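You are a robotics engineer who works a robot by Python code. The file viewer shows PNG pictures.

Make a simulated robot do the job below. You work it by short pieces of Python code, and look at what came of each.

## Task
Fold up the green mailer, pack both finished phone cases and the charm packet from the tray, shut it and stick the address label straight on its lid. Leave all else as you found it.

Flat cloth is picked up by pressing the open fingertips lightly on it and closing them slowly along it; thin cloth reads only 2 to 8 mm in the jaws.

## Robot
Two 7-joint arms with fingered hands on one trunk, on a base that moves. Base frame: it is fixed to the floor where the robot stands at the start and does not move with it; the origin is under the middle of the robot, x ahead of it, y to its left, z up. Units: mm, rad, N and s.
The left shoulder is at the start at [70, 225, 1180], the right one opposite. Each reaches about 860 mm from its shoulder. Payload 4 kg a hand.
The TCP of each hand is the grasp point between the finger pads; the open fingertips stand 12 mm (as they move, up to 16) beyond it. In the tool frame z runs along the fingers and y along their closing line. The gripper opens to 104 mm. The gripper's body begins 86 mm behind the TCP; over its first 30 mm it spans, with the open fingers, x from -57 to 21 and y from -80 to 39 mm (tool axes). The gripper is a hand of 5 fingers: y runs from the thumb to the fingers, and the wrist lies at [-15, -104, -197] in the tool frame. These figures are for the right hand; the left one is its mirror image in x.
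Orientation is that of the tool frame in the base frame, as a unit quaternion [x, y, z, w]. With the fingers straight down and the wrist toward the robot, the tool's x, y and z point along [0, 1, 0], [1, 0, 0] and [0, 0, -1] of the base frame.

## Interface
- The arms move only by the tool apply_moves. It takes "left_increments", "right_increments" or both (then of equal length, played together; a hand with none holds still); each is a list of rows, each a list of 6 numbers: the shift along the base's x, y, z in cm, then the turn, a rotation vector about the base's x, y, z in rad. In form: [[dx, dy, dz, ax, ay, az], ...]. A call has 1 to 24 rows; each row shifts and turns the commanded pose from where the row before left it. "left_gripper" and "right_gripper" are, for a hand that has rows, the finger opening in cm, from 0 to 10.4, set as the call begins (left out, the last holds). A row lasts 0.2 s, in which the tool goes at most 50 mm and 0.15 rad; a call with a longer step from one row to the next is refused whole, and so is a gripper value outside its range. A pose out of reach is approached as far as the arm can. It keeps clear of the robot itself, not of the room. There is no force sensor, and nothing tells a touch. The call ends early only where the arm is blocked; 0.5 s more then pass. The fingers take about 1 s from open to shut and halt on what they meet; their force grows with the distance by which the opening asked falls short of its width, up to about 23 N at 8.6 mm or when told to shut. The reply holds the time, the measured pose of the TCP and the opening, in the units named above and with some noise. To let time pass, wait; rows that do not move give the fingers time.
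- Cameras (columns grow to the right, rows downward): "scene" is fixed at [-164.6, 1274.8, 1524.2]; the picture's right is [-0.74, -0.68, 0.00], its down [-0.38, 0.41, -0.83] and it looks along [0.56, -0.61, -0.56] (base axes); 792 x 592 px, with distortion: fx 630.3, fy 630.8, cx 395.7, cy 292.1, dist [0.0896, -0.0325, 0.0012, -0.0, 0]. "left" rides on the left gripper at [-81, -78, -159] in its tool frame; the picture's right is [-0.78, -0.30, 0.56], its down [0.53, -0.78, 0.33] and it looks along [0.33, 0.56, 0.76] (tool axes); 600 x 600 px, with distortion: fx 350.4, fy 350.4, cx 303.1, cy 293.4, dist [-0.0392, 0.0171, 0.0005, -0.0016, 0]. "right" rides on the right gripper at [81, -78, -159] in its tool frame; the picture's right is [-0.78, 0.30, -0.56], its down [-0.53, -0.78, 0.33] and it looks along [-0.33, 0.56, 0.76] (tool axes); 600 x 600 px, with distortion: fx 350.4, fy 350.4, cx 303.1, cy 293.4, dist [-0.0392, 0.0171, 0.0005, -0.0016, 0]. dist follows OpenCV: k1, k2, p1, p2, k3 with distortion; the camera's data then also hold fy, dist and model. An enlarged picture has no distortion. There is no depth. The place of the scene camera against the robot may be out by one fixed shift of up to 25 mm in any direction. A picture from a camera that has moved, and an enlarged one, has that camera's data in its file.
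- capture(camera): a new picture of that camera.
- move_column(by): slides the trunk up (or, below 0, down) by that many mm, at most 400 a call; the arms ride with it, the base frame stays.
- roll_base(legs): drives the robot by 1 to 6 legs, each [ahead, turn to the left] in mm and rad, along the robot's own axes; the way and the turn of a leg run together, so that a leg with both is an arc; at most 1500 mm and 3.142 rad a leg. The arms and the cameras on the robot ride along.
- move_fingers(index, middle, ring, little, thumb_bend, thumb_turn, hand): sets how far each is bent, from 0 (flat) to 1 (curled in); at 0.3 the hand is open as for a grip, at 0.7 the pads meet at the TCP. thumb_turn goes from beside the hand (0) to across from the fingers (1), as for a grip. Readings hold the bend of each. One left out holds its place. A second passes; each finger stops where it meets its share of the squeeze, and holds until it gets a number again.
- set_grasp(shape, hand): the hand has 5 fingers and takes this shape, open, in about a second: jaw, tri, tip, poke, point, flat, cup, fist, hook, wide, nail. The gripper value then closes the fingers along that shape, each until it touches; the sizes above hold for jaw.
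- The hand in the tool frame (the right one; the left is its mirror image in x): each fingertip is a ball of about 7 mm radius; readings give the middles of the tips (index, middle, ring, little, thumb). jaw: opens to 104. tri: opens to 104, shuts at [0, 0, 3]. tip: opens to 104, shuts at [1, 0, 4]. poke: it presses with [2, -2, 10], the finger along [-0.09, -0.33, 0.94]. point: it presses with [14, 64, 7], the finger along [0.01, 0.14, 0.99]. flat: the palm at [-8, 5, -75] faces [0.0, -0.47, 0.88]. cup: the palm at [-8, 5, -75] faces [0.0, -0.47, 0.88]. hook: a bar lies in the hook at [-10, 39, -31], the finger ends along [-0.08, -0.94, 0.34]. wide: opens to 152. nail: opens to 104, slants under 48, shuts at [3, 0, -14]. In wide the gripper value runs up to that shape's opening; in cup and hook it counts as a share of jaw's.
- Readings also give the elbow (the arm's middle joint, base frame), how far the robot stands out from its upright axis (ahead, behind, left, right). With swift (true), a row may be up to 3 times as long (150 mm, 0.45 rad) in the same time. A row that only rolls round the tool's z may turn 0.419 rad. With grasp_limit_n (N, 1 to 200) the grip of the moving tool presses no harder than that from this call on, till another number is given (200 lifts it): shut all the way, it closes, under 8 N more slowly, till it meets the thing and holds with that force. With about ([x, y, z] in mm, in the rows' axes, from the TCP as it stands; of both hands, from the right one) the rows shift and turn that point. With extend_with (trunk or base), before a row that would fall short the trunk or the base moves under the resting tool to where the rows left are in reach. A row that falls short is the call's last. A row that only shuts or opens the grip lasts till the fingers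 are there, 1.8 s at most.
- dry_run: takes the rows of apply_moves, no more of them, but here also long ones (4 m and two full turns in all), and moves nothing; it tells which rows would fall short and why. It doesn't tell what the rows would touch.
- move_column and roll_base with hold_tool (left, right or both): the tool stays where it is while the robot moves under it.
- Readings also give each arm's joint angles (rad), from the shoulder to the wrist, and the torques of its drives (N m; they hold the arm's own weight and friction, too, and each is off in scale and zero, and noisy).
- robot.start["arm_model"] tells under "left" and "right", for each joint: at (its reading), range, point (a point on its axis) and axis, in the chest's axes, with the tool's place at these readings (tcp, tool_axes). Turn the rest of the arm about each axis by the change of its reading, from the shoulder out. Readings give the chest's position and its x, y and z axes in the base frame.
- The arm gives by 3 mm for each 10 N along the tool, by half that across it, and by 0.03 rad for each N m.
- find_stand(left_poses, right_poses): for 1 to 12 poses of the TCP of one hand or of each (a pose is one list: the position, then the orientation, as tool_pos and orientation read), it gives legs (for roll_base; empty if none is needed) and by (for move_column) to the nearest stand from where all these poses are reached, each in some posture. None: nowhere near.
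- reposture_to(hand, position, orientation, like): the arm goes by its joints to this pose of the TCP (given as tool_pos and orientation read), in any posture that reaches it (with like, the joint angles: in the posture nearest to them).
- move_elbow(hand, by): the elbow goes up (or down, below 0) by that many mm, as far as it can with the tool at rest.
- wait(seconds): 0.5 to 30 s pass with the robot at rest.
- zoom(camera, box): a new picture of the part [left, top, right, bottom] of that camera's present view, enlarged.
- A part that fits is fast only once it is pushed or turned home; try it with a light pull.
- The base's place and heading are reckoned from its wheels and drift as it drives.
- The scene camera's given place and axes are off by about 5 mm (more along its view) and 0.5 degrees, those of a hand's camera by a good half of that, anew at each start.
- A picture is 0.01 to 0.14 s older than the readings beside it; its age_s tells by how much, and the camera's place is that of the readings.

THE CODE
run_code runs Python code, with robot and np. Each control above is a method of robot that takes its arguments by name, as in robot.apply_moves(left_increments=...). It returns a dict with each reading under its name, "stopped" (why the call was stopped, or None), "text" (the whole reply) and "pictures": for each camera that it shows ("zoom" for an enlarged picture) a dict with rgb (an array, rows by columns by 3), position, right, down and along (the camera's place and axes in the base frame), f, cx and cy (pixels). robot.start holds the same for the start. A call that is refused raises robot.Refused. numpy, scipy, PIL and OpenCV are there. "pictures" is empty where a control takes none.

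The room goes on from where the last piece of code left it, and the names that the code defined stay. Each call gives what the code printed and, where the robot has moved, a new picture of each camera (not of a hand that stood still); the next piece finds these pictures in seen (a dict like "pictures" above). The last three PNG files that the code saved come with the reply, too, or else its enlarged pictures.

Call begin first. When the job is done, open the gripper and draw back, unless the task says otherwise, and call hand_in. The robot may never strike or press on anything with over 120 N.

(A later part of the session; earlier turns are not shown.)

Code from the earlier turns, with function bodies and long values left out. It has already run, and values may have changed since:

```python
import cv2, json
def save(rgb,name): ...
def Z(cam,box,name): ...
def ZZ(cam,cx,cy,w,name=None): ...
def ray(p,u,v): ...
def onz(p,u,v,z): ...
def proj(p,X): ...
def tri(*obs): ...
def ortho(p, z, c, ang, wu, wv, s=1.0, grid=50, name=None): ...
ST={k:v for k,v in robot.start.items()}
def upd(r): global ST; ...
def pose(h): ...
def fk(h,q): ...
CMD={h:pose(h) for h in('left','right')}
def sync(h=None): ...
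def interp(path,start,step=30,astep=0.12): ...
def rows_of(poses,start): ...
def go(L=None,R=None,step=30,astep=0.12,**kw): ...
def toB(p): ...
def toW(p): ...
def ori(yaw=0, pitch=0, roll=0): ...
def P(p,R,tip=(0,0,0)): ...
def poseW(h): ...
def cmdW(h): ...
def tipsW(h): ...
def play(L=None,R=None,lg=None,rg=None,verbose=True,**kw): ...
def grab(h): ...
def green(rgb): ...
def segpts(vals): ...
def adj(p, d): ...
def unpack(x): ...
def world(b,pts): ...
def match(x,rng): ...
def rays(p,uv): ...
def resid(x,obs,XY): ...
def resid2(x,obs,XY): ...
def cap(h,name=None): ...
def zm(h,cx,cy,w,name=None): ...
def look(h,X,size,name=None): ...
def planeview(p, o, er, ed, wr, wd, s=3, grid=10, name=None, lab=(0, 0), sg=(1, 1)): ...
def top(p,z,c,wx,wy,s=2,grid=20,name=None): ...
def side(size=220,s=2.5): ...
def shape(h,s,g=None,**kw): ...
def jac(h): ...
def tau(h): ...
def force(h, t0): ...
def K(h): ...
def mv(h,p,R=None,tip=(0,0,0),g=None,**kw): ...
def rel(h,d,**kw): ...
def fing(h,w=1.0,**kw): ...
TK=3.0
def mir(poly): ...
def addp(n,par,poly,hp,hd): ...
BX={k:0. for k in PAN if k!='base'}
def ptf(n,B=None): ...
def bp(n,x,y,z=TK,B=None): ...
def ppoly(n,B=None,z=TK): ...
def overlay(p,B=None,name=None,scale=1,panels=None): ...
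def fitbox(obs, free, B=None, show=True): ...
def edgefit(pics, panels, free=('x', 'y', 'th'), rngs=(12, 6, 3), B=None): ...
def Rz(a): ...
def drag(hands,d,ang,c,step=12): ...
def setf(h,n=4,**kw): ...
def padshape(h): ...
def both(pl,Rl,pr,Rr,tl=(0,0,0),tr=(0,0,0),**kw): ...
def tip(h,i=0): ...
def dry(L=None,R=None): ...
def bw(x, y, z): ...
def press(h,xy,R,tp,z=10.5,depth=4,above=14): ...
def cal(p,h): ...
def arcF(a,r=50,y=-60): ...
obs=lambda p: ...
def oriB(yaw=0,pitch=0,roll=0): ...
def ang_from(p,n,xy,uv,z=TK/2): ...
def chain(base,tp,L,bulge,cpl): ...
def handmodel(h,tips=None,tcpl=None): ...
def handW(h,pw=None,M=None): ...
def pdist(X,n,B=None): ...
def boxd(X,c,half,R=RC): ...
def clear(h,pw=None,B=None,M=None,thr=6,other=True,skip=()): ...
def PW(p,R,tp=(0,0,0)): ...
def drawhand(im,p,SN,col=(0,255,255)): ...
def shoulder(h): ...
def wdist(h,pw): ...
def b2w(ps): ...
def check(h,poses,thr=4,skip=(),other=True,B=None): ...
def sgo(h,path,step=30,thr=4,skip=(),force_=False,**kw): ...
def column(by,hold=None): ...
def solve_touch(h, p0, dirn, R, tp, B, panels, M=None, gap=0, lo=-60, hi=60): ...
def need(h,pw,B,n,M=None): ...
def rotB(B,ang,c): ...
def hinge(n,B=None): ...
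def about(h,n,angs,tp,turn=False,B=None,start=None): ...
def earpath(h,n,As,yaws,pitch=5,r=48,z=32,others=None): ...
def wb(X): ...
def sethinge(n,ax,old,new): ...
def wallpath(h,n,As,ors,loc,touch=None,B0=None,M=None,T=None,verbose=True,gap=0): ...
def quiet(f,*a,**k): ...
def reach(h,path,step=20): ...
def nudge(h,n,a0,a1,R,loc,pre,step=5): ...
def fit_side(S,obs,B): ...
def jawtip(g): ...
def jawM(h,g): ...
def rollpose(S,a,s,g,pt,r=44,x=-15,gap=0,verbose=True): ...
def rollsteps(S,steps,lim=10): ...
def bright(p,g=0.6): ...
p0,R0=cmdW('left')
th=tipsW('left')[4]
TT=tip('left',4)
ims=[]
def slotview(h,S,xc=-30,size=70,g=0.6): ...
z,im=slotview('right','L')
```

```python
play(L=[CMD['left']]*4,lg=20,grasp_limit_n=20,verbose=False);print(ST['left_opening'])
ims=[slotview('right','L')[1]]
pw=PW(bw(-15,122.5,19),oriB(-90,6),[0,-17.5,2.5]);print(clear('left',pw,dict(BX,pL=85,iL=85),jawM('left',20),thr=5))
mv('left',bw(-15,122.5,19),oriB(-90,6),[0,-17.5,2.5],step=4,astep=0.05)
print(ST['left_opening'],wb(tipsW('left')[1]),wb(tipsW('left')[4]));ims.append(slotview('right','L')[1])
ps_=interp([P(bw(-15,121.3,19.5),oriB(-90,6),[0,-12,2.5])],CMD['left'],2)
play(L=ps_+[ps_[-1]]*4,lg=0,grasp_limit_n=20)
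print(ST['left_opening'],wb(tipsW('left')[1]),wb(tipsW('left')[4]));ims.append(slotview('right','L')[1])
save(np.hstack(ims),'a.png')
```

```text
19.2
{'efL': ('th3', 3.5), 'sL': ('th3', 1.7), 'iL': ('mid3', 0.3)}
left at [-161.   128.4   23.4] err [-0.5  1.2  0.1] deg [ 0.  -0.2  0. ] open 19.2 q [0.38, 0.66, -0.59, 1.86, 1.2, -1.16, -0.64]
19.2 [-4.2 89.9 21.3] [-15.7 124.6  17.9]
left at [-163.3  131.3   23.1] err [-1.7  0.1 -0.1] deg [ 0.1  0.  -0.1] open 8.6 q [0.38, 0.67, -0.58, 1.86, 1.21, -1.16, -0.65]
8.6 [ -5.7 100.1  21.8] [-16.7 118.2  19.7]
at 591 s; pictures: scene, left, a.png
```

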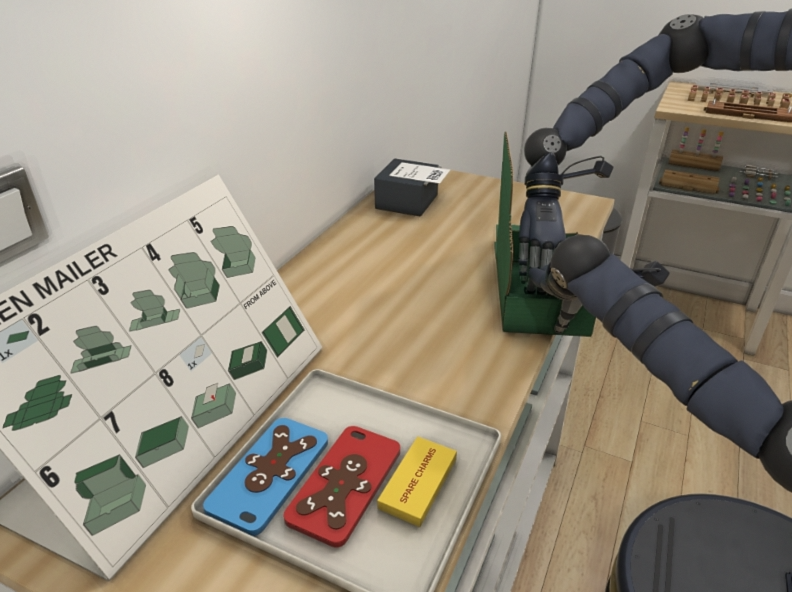

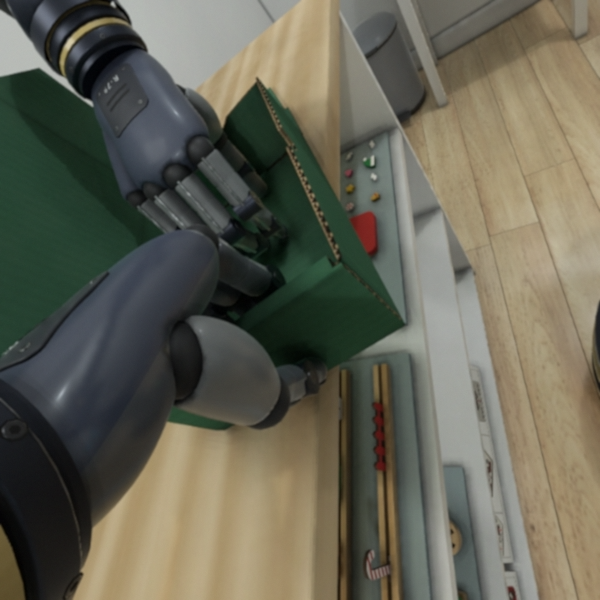

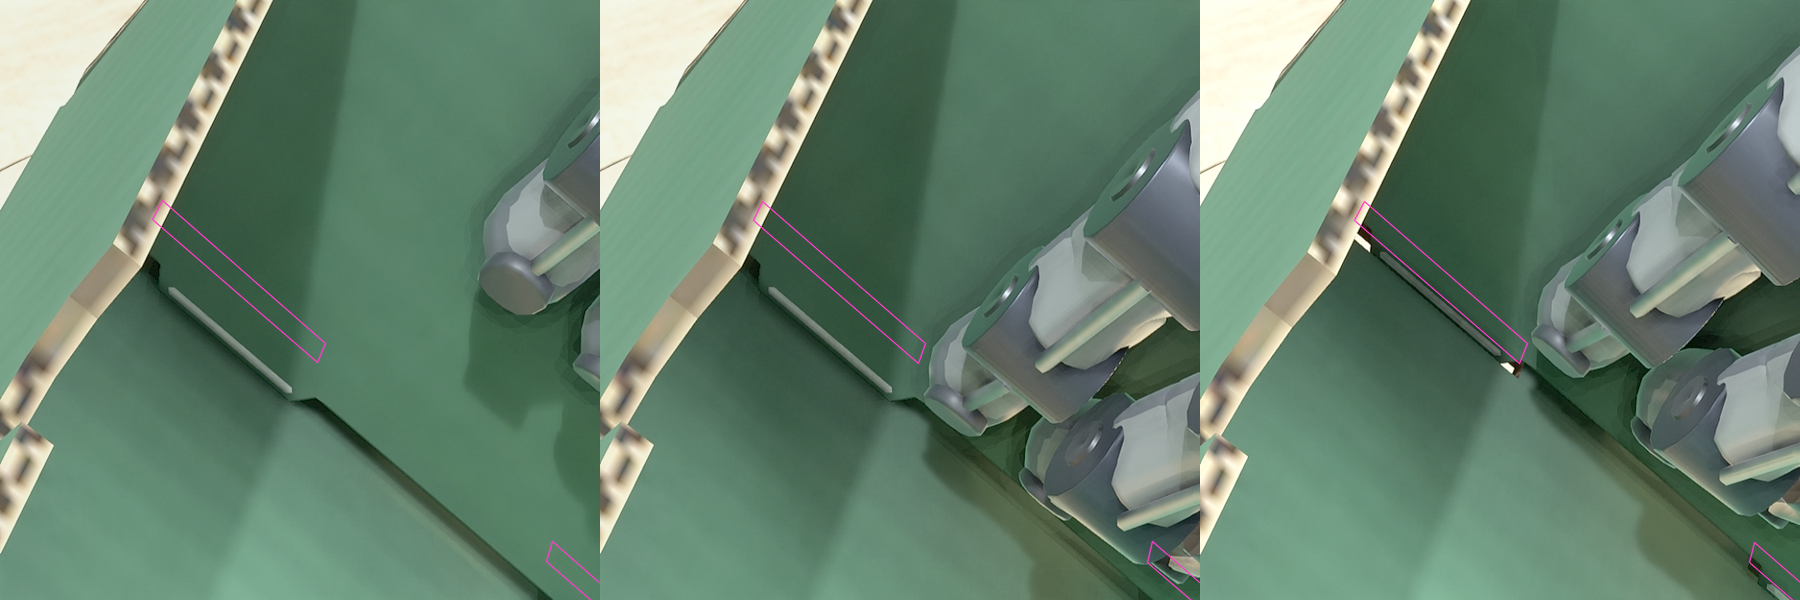

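```python
th=tipsW('left')[4];TT=tip('left',4)
mv('left',th,oriB(-90,0),TT,step=2,astep=0.04)
ims=[slotview('right','L')[1]]
play(L=[CMD['left']]*4,lg=45,verbose=False);upd(robot.wait(seconds=1))
ims.append(slotview('right','L')[1])
rel('left',[0,0,85],step=15)
upd(robot.wait(seconds=1))
ims.append(slotview('right','L',xc=-5,size=130)[1])
save(np.hstack(ims),'a.png');BX.update(sL=90,pL=90,iL=90)
pl=cap('left');overlay(pl,name='b.png',panels=['base','front','back','sL','pL']);
```

```text
left at [-163.2  129.8   22.9] err [-0.  -1.3  0.7] deg [ 0.1 -0.1 -0.4] open 8.2 q [0.44, 0.65, -0.64, 1.87, 1.13, -1.25, -0.57]
left at [-162.6  130.6  108.4] err [ 0.7 -0.5  1.2] deg [ 0.2 -0.1 -0.3] open 43.0 q [0.57, 0.67, -0.59, 1.99, 1.21, -1.41, -0.42]
at 598 s; pictures: scene, left, a.png, b.png
```

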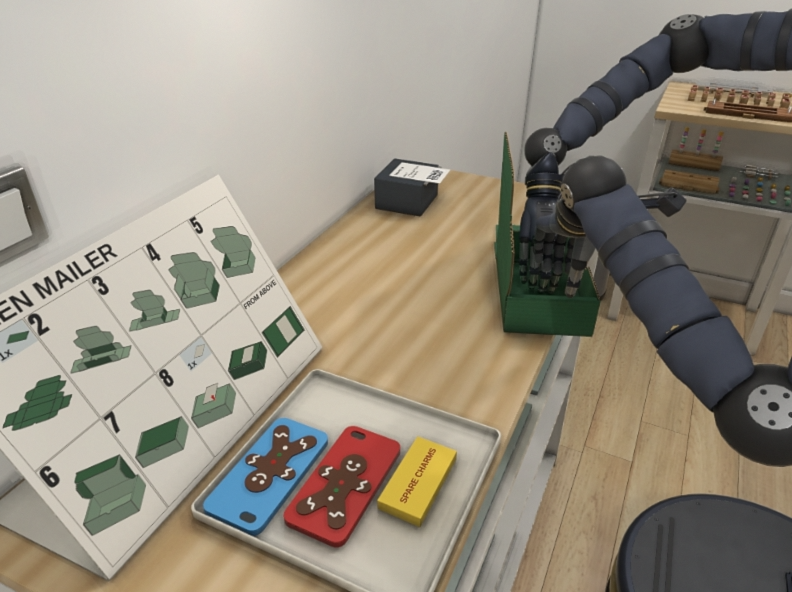

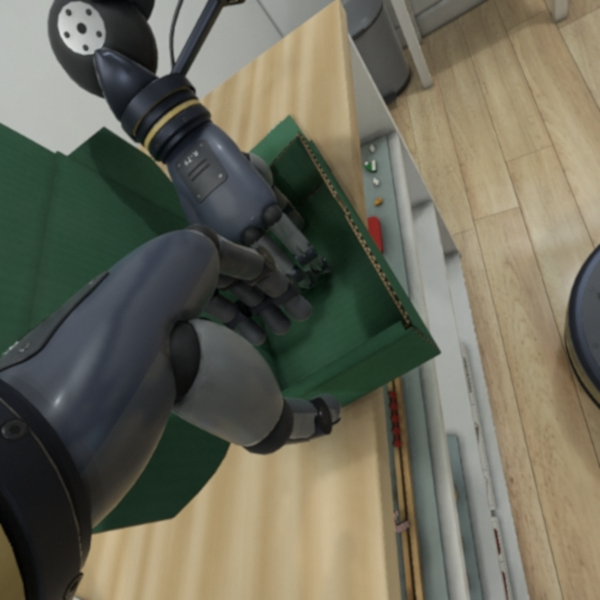

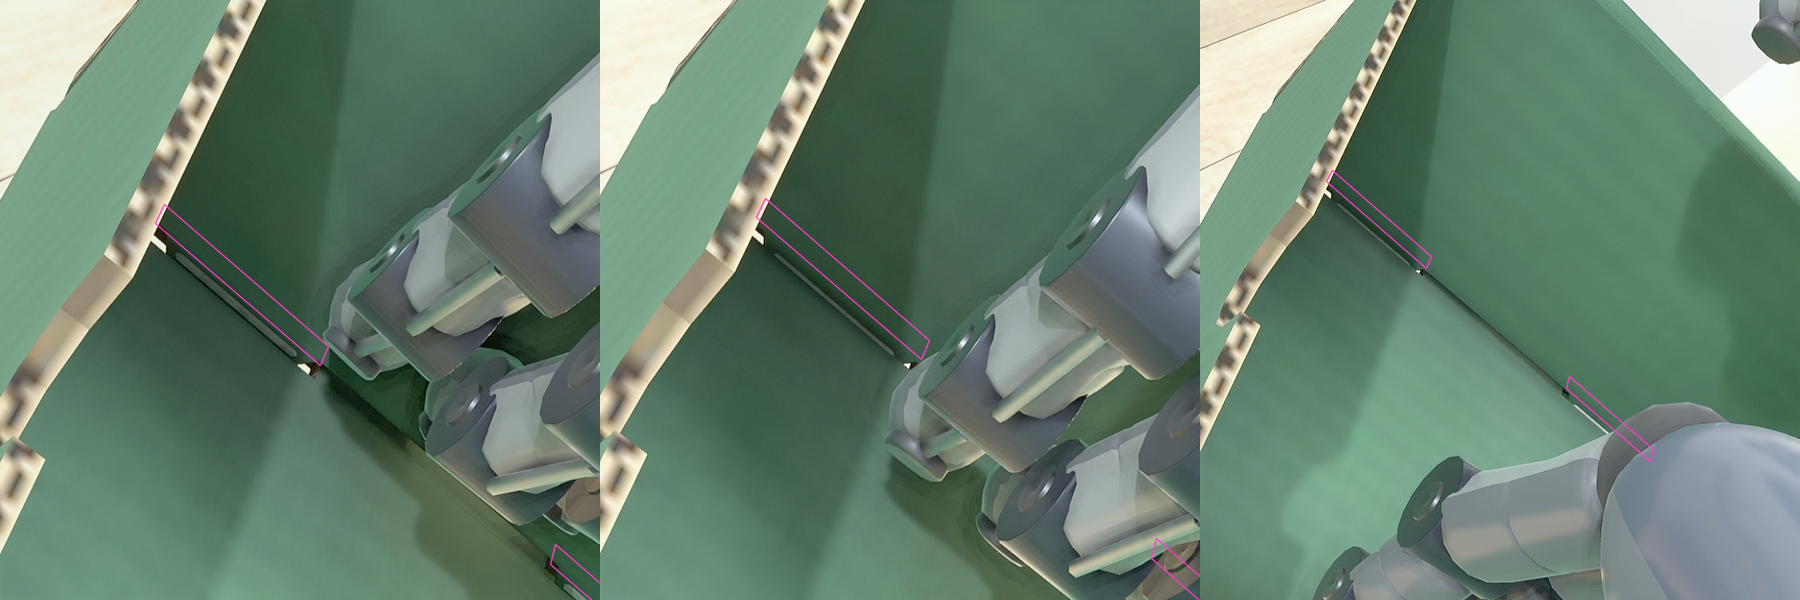

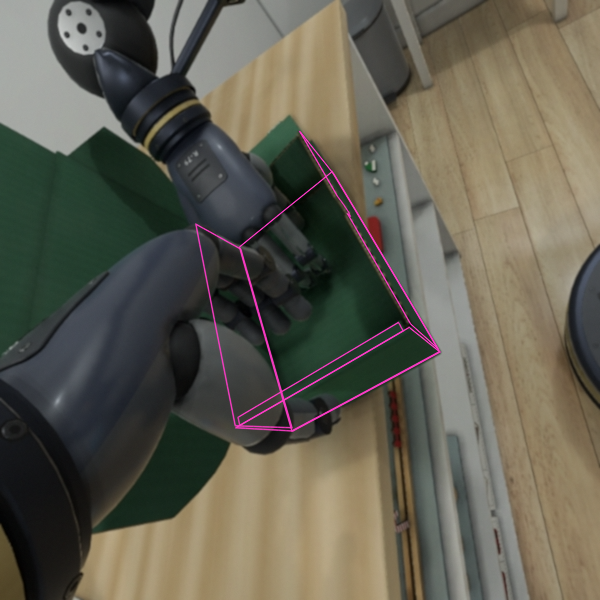

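```python
sgo('left',P(bw(-15,170,150),oriB(-90,0)))
rel('right',[0,0,22],step=8,verbose=False)
TT=tip('right',4)
go(R=[P(bw(-25,-85,48),oriB(90,0),TT),P(bw(-25,-102.5,48),oriB(90,0),TT),P(bw(-25,-85,48),oriB(90,0),TT)],step=4)
BX['efR']=89
sgo('right',[P(bw(-20,-50,110),oriB(90,0)),P(bw(-10,-170,130),oriB(70,-5))])
pr=cap('right');pl=cap('left');ps=cap('scene')
edgefit([ps,pl,pr],['lid','tuck','back','flL','sR','iR','sL'],free=('x','y','th','back'),rngs=(6,4,3))
zr=look('right',bw(10,-110,60),230);zl=look('left',bw(10,-110,60),230)
save(np.hstack([overlay(zr,panels=['efR','ebR','front','flR','base']),overlay(zl,panels=['efR','ebR','front','flR','base'])]),'a.png')
```

```text
left at [-177.4  189.4  151.1] err [-0.1 -0.2  1.1] deg [ 0.1 -0.1 -0.3] open 43.0 q [0.56, 0.83, -0.45, 2.07, 1.39, -1.46, -0.45]
right at [-131.3  -26.2   53. ] err [-1.2 -0.2  2.8] deg [0.  0.  0.3] open 52.6 q [1.54, 0.44, -2.0, 1.43, -0.84, 0.83, 1.83]
right at [ -84.2 -137.4  131.9] err [-0.1  0.1  1.9] deg [0.3 0.1 0.3] open 52.6 q [1.76, 0.66, -2.07, 1.49, -0.86, 0.87, 2.08]
{'x': -118.6, 'y': 29.1, 'th': 15.5, 'back': 86.9} n 75 rms 0.37
at 606 s; pictures: scene, right, left, a.png
```

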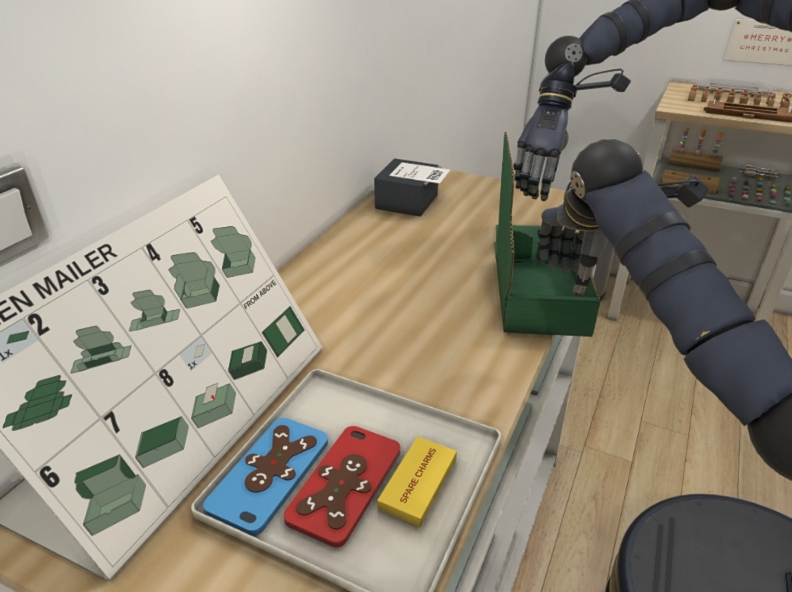

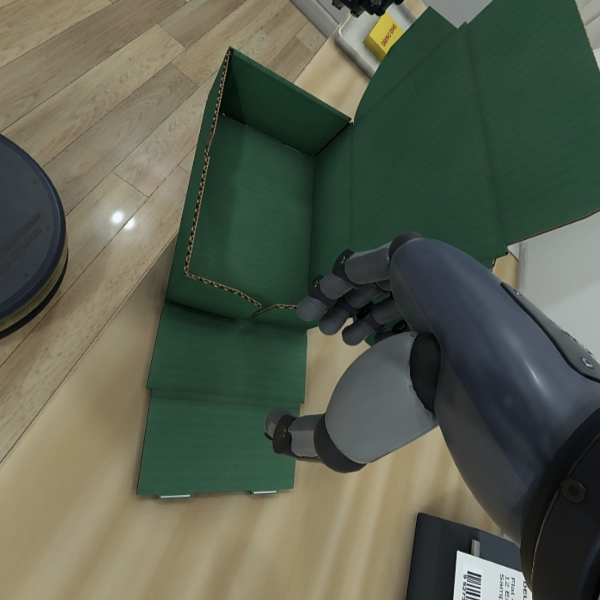

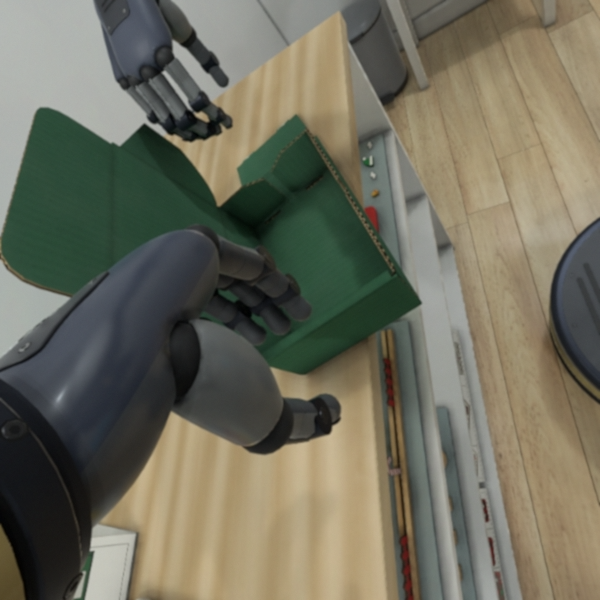

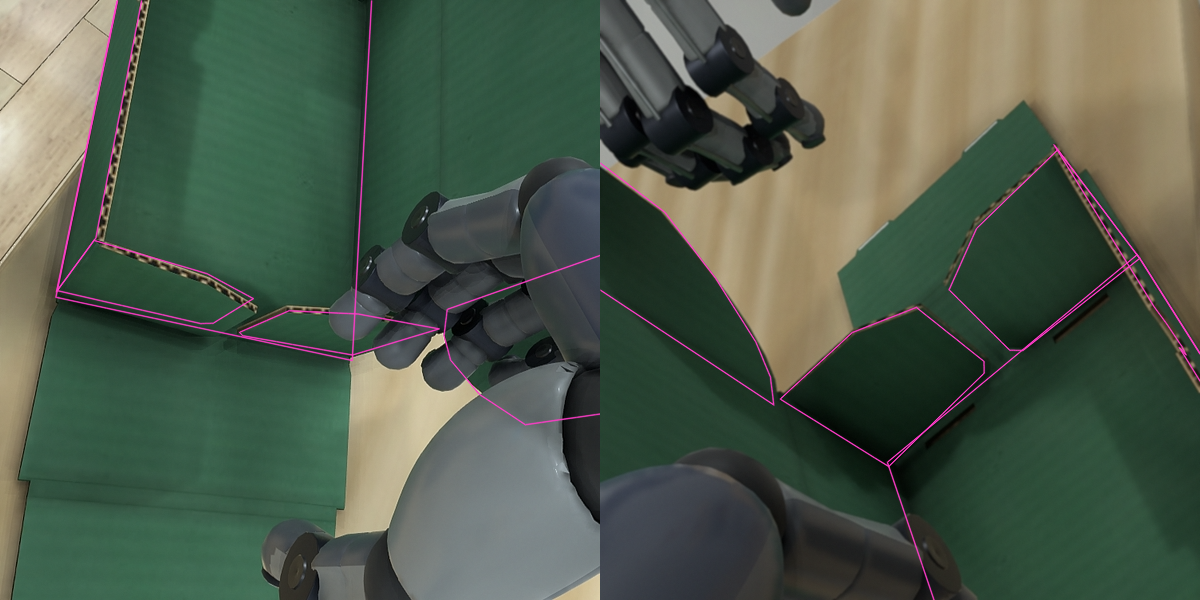

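```python
BX.update(efR=86,front=90)
def edgepts(n,B,st=3):
    q=ppoly(n,B,TK/2);q=np.vstack([q,q[:1]]);return np.concatenate([np.linspace(q[i],q[i+1],max(2,int(np.linalg.norm(q[i+1]-q[i])/st))) for i in range(len(q)-1)])
for bk in(87,83):
    print(bk,[round(float(pdist(edgepts('iR',dict(BX,back=bk,sR=a,pR=a/10,iR=a/10)),'flR',dict(BX,back=bk)).min()-1.5),1) for a in(40,50,60,70,80,90)])
def rigid(h,d,ang,c,step=8):
    n=max(int(np.ceil(np.linalg.norm(d)/step)),int(np.ceil(abs(ang)/2.5)),1)
    c=np.array([c[0],c[1],0.]);d=np.array([d[0],d[1],0.]);p,R=cmdW(h)
    return [P(c+d*t+Rz(ang*t).apply(p-c),Rz(ang*t)*R) for t in np.arange(1,n+1)/n]
sgo('right',P([-60,-250,140],ori(60,-5)))
sgo('left',[P(bw(-5,109.5,100),oriB(-90,0)),P(bw(-5,109.5,45),oriB(-90,0))],step=20)
play(L=[CMD['left']]*5,lg=0,grasp_limit_n=18)
c=np.array([BX['x'],BX['y']]);pth=rigid('left',[-4,0],-41,c)
print(reach('left',pth))
```

```text
87 [50.4, 33.0, 8.3, -1.5, -1.2, 2.0]
83 [50.9, 33.6, 9.5, 2.5, 4.1, 7.0]
right at [ -60.9 -249.6  142.2] err [-0.9  0.4  2.2] deg [-0.1 -0.1  0. ] open 52.6 q [1.86, 0.85, -2.19, 1.47, -0.89, 0.77, 2.3]
left at [-153.2  134.2   46.5] err [-0.6  0.9  1.5] deg [ 0.2 -0.  -0.1] open 43.0 q [0.5, 0.66, -0.63, 1.88, 1.16, -1.29, -0.53]
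left at [-153.3  134.1   46.7] err [-0.6  0.8  1.7] deg [ 0.1 -0.  -0.3] open 1.0 q [0.5, 0.65, -0.63, 1.88, 1.16, -1.29, -0.53]
(True, 'every row is in reach')
at 612 s; pictures: scene, right, left
```

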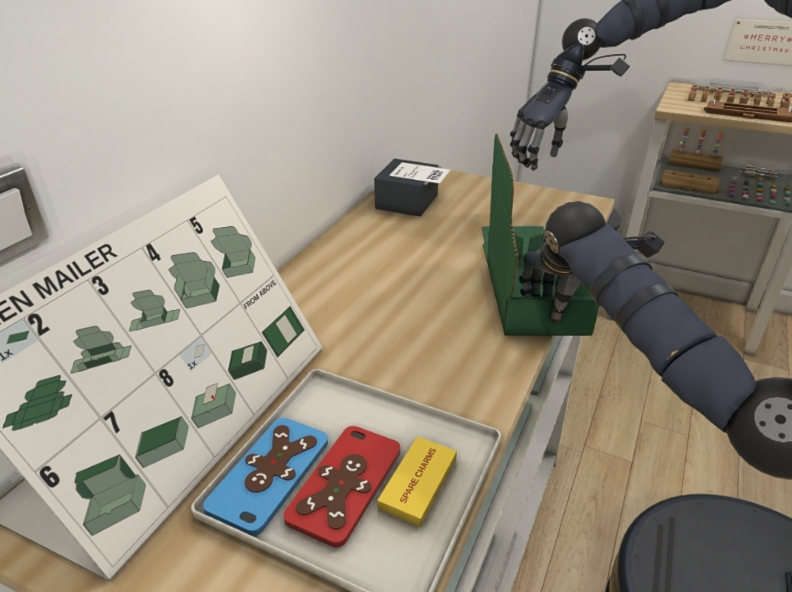

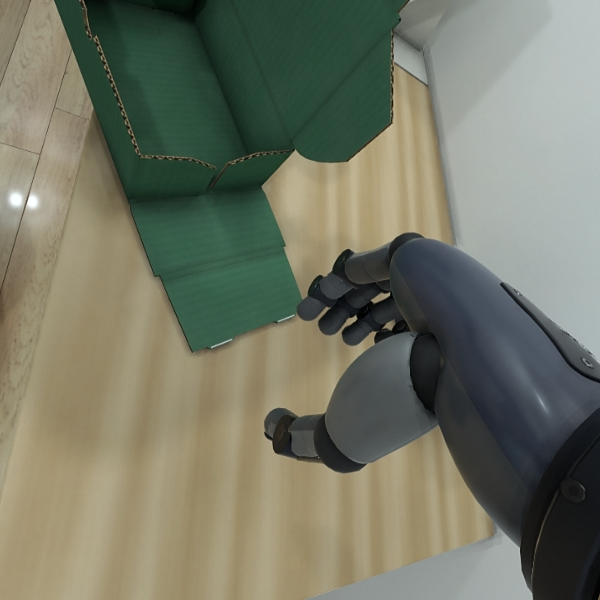

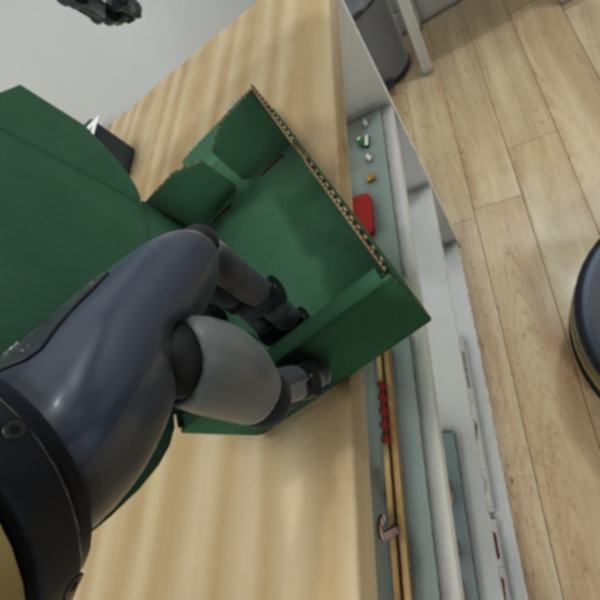

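```python
BX.update(rotB(BX,5,poseW('left')[0]))
pr=cap('right');pl=cap('left');ps=cap('scene')
edgefit([ps,pl,pr],['lid','tuck','back','flL','sR','iR','sL'],free=('x','y','th'),rngs=(12,6,3))
c=np.array([BX['x'],BX['y']]);ang=-26-BX['th'];d=np.array([-120,35])-c
pth=rigid('left',d,ang,c);ok,t=reach('left',pth);print(ok,t)
if ok:
    play(L=pth)
    BX.update(x=-120,y=35,th=-26)
    pr=cap('right');pl=cap('left');ps=cap('scene')
    edgefit([ps,pl,pr],['lid','tuck','back','flL','sR','iR','sL'],free=('x','y','th'),rngs=(25,12,6,3))
    save(np.hstack([overlay(pr),overlay(pl)]),'a.png')
```

```text
{'x': -111.2, 'y': 33.8, 'th': 20.1} n 51 rms 0.45
True every row is in reach
left at [-77.2 133.6  47.2] err [-0.1 -0.2  2.2] deg [0. 0. 0.] open 0.0 q [0.9, 0.4, -0.79, 1.16, 1.47, -1.68, -1.51]
{'x': -120.0, 'y': 38.2, 'th': -27.4} n 47 rms 0.43
at 617 s; pictures: scene, left, a.png
```

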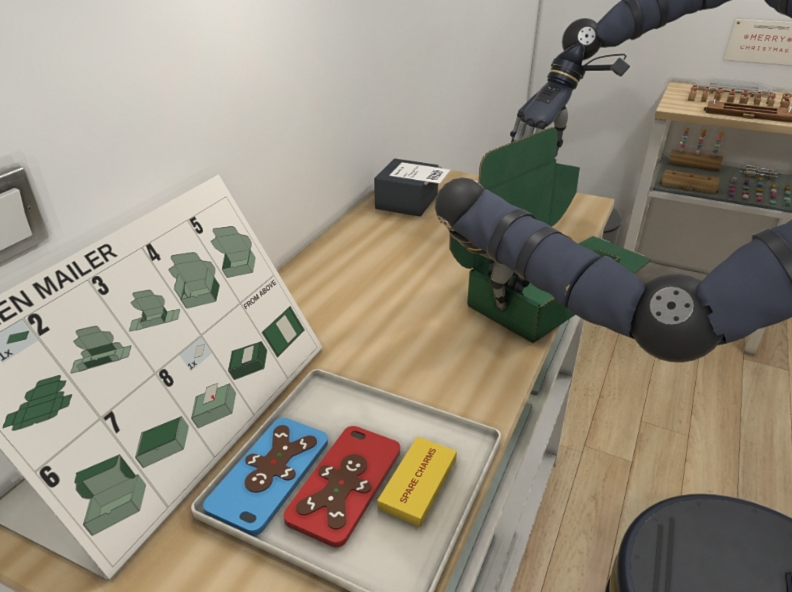

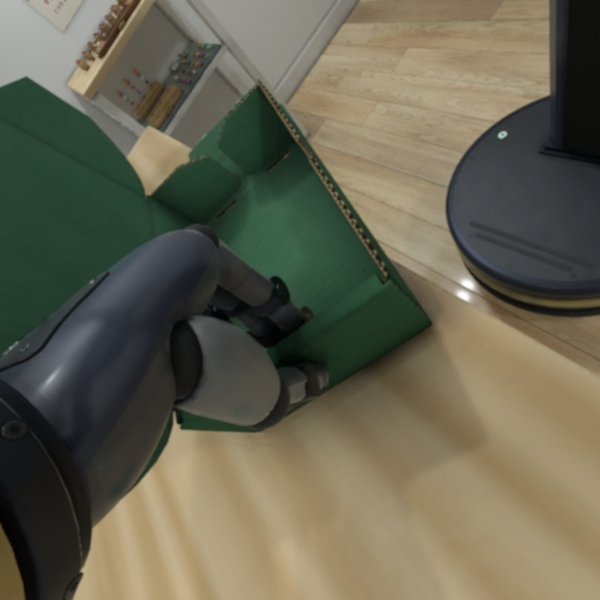

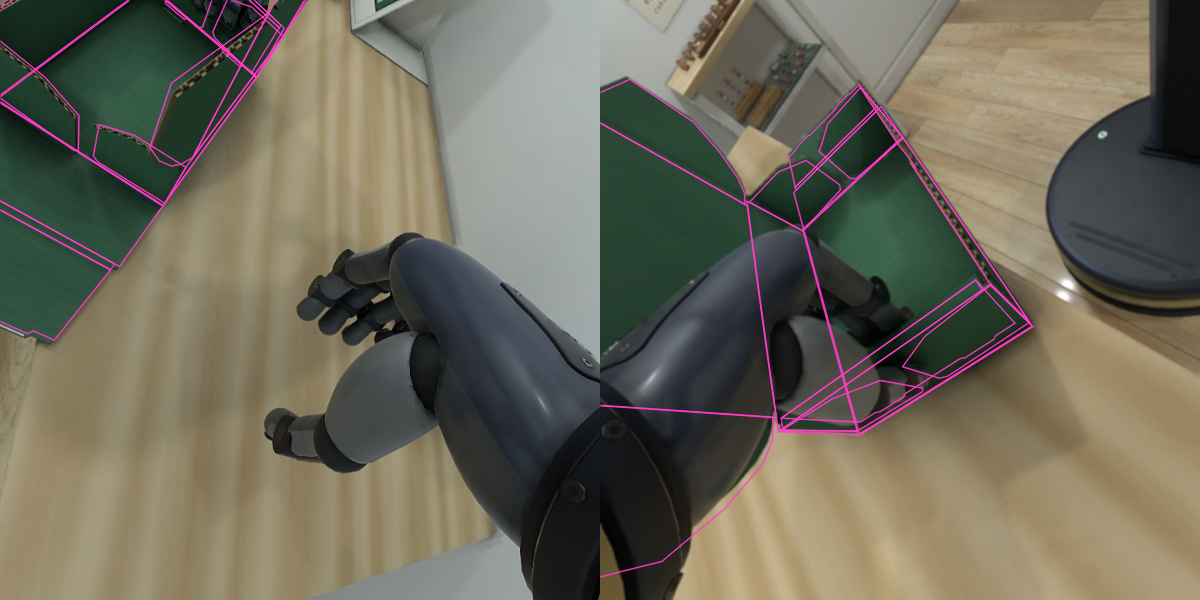

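```python
play(L=[CMD['left']]*5,lg=52,verbose=False);upd(robot.wait(seconds=0.5))
rel('left',[0,0,55],step=15,verbose=False)
pr=cap('right');pl=cap('left');ps=cap('scene')
edgefit([ps,pl,pr],['lid','tuck','back','flL','sR','iR','sL'],free=('x','y','th'),rngs=(8,4,3))
sgo('left',[P(bw(-12,45,100),oriB(-90,0)),P(bw(-12,45,30),oriB(-90,0))],step=20)
press('left',bw(-12,45,0),oriB(-90,0),(0,0,0),z=14.5,depth=10,above=10);print([wb(t) for t in tipsW('left')])
shape('right','poke');setf('right',n=5,index=0);IT=tip('right')
pr=cap('right');pl=cap('left');ps=cap('scene')
edgefit([ps,pl,pr],['lid','tuck','back','flL','sR','iR','sL'],free=('x','y','th'),rngs=(8,4,3))
Rr=oriB(65,10)
c0=bp('flR',215,-145,TK+7.3);print(wb(c0))
sgo('right',[P(bw(0,-230,150),Rr,IT),P(c0+Rz(BX['th']).apply([-15,0,0]),Rr,IT)])
go(R=[P(c0+Rz(BX['th']).apply([24,0,0]),Rr,IT),P(c0+Rz(BX['th']).apply([-15,0,0]),Rr,IT)],step=5)
sgo('right',[P(bw(0,-230,130),oriB(75,5),IT)])
BX.update(back=81,flR=10)
pr=cap('right');pl=cap('left');ps=cap('scene')
edgefit([ps,pl,pr],['lid','tuck','back','flL','sR','iR','sL'],free=('x','y','th','back'),rngs=(10,5,3))
save(np.hstack([overlay(pr),overlay(pl)]),'a.png')
```

```text
{'x': -119.5, 'y': 36.2, 'th': -27.6} n 49 rms 0.55
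left at [-109.8   82.7   31.1] err [-0.5  1.   1.1] deg [ 0.1 -0.3 -0.3] open 51.8 q [0.82, 0.36, -0.8, 1.31, 1.41, -1.59, -1.34]
press left [-129.    54.4   11. ] [-0.5  1.2 15.2]
[array([-16.9,  11.7,  11. ]), array([-1.9, 12.3, 10.9]), array([15. , 12.6, 14.9]), array([29.9, 10.4, 27.3]), array([-12.2,  80.6,  12.2])]
right [0.04, 0.93, 0.95, 0.96, 1.0, 1.0] [[11.0, 90.8, -17.9], [-8.8, -4.7, -46.2], [-24.9, -7.2, -54.5], [-36.3, -8.8, -61.8], [5.8, -3.3, -40.8]]
{'x': -119.2, 'y': 37.9, 'th': -27.4} n 51 rms 0.74
[  55.6 -141.3  147.3]
right at [-210.8 -168.2  115.2] err [-1.1 -0.7  1.3] deg [-0.4 -0.4  0.2] open 88.3 q [0.05, 0.26, 0.07, 2.33, -2.39, 1.61, 2.77]
right at [-211.7 -167.4  114.4] err [-1.9  0.1  0.5] deg [-0.3 -0.4  0.2] open 85.6 q [0.05, 0.26, 0.08, 2.33, -2.39, 1.61, 2.77]
right at [-278.7 -239.3  105. ] err [-1.9  0.   0.7] deg [ 0.1 -0.3  0.3] open 85.6 q [-0.11, 0.42, 0.35, 2.34, -2.04, 1.71, 2.55]
{'x': -120.1, 'y': 37.8, 'th': -27.9, 'back': 82.4} n 56 rms 0.33
at 645 s; pictures: scene, right, left, a.png
```

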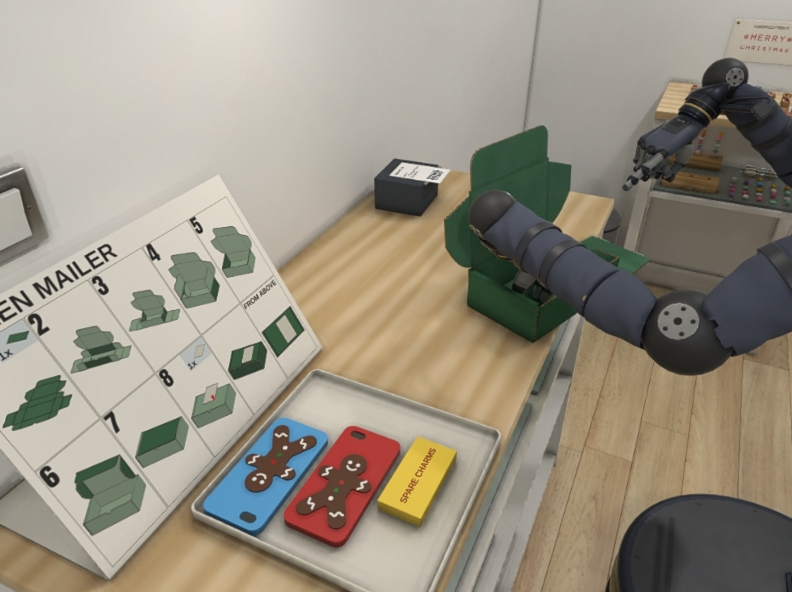

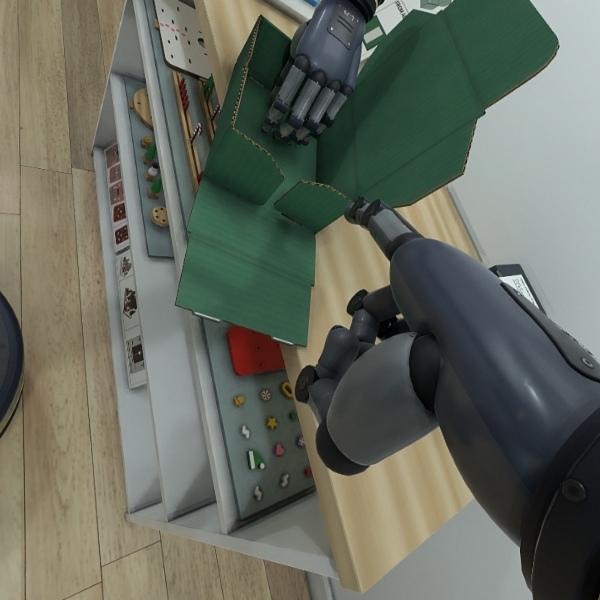

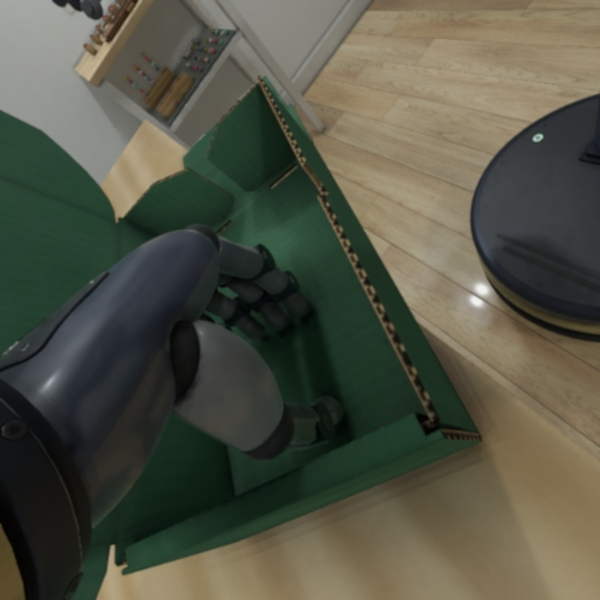

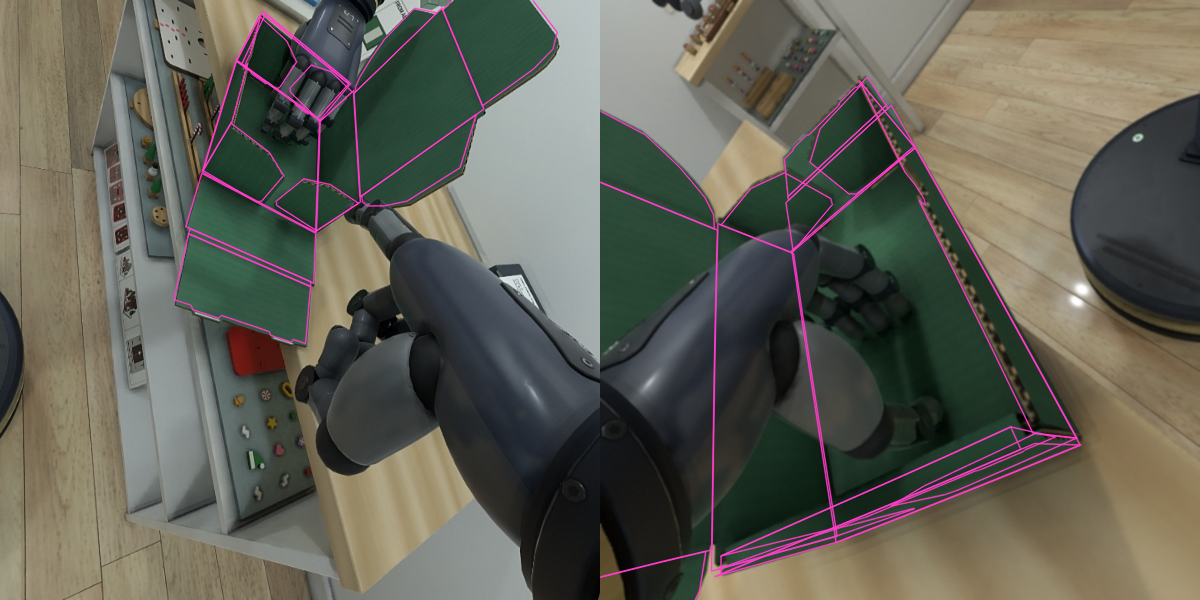

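```python
setf('right',index=0);IT=tip('right');M=handmodel('right');sp=[]
for a,s,pt in[(0,0,32),(10,3,32),(20,5,32),(32,7,30),(45,10,28),(58,12,25),(70,14,22),(80,16,20),(90,18,18),(90,35,15),(90,52,10),(90,68,3),(90,84,-5),(90,96,-10)]:
    B=dict(BX,sR=a,pR=s/2,iR=s/2);R=oriB(np.interp(a,[0,60],[78,88]),pt);R_,t_=ptf('iR',B)
    p0=bp('iR',-22,-np.interp(a,[0,60],[232,228]),-8,B)
    p,who=solve_touch('right',p0,R_[:,2],R,IT,B,['iR','sR'],M,lo=-25,hi=25)
    pw=PW(p,R,IT);c1=clear('right',pw,B,M,thr=8,skip=('iR',));c2=clear('left',None,B,thr=8,other=False,skip=('base','table'))
    if c1 or c2: print(a,s,c1,c2)
    sp.append(P(p,R,IT))
Rs=oriB(78,32)
pre=[P(bw(-22,-275,70),oriB(78,15),IT),P(bw(-22,-285,10),Rs,IT),P(bw(-22,-280,-22),Rs,IT),P(bw(-22,-232,-22),Rs,IT)]
ok,t=reach('right',pre+sp);ck=check('right',interp(pre,CMD['right'],10));print(ok,t,ck)
if ok and not ck[0]:
    go(R=pre,step=20)
    go(R=sp[:6],step=9);pa=cap('left')
    go(R=sp[6:9],step=7)
    BX.update(sR=90,pR=9,iR=9)
    pr=cap('right');pl=cap('left')
    save(np.hstack([pa['rgb'],overlay(pl,panels=['sR','iR','efR','ebR','front']),overlay(pr,panels=['sR','iR'])]),'a.png')
```

```text
right [0.01, 0.93, 0.95, 0.96, 1.0, 1.0] [[12.9, 96.2, -24.8], [-8.8, -4.7, -46.2], [-24.9, -7.2, -54.5], [-36.3, -8.8, -61.8], [5.8, -3.3, -40.8]]
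True every row is in reach ({}, (293, 471))
right at [-282.4 -217.2  -92.2] err [-0.3  0.6  1.8] deg [ 0.1 -0.3  0.4] open 85.6 q [-0.37, 0.21, 0.33, 1.67, -1.58, 1.19, 1.51]
right at [-250.3 -177.6   39.4] err [-2.   0.7  1.3] deg [ 0.1 -0.3  0. ] open 81.7 q [-0.23, 0.39, 0.19, 2.06, -1.76, 1.3, 2.07]
right at [-220.3 -125.8   67.2] err [0.1 0.1 2.1] deg [ 0.3 -0.1  0.4] open 79.8 q [-0.03, 0.38, -0.02, 2.13, -2.01, 1.36, 2.37]
at 656 s; pictures: scene, right, a.png
```

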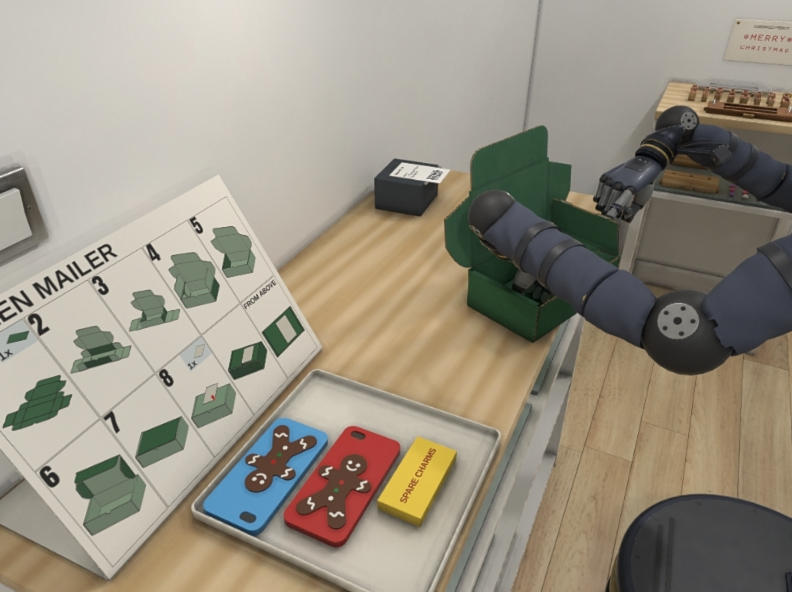

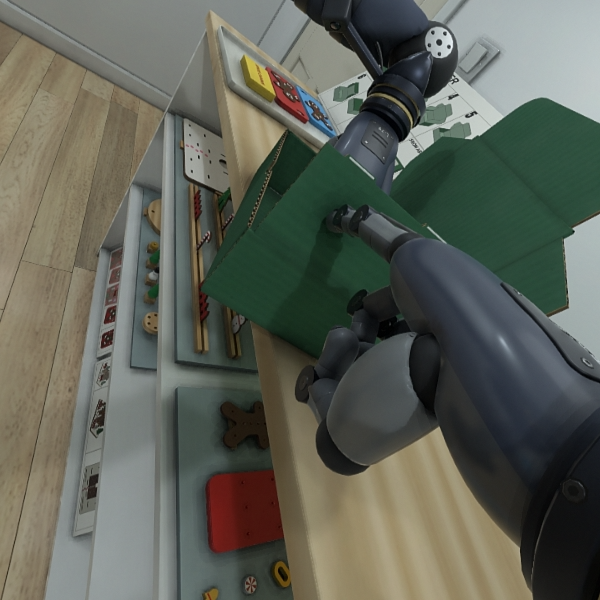

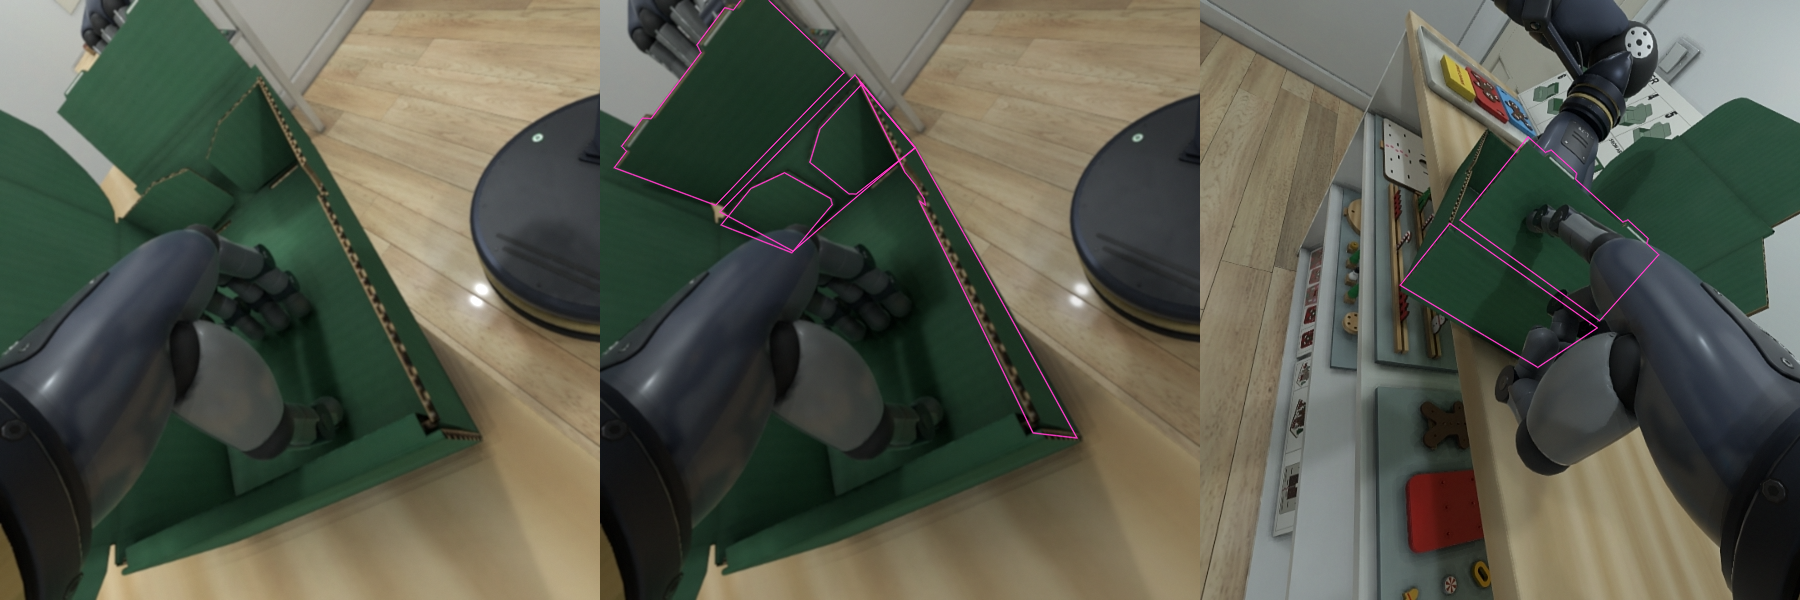

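```python
go(R=sp[9:],step=6)
go(R=[sp[12],sp[11],sp[10],sp[9],sp[8],sp[7],P(bw(-22,-175,130),oriB(88,15),IT)],step=10,verbose=False)
BX.update(sR=63.5,pR=23.5,iR=23.5)
pl=cap('left');pr=cap('right');im1=np.hstack([overlay(pl,panels=['sR','iR']),overlay(pr,panels=['sR','iR'])])
sgo('right',P(bw(-22,-215,135),oriB(88,20),IT))
shape('right','jaw',104)
a0,s0=63.5,47
r1=[rollpose('R',a0,s0,104,35,gap=15,verbose=False)]+[rollpose('R',a,s,104,pt,verbose=False) for a,s,pt in[(a0,s0,35),(75,s0+3,35),(88,s0+8,34),(90,66,32),(90,80,30),(90,92,27)]]
for g,s,pt in[(104,92,27),(52,99,23),(37,138,0),(9,180,0)]: rollpose('R',90,s,g,pt)
save(im1,'a.png')
ok,t=reach('right',r1+[rollpose('R',90,s,g,pt,verbose=False) for g,s,pt in[(53,98,24),(37,138,0),(9,180,0)]]);print(ok,t)
```

```text
right at [-208.9 -102.9   76.2] err [0.3 0.7 3.6] deg [ 0.2 -0.3  0. ] open 86.6 q [0.35, 0.34, -0.39, 2.08, -2.38, 1.78, 2.76]
right at [-271.3 -219.6   80.5] err [-1.6 -0.2  1.7] deg [-0.1 -0.4 -0.1] open 86.4 q [-0.24, 0.51, 0.31, 2.16, -1.7, 1.41, 2.2]
90 92 104 27 tip [-15.  -63.7  83.1] thumb [ -15.  -169.8   30.4] 379 {'iR': ('mid3', -0.3)}
90 99 52 23 tip [-15.  -62.9  77.4] thumb [ -15.  -124.6   52.5] 379 {'efR': ('th3', 2.7), 'sR': ('th3', 3.7), 'iR': ('mid3', -0.3)}
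90 138 37 0 tip [-15.  -70.7  47. ] thumb [ -15.  -122.2   48.2] 394 {'efR': ('th3', 0.3), 'sR': ('th3', 1.4), 'iR': ('mid3', -0.2)}
90 180 9 0 tip [-15.  -97.5  27.7] thumb [ -15.  -121.    28.9] 395 {'efR': ('th3', -0.9), 'sR': ('th3', 0.2), 'iR': ('idx3', -0.0)}
True every row is in reach
at 667 s; pictures: scene, right, a.png
```

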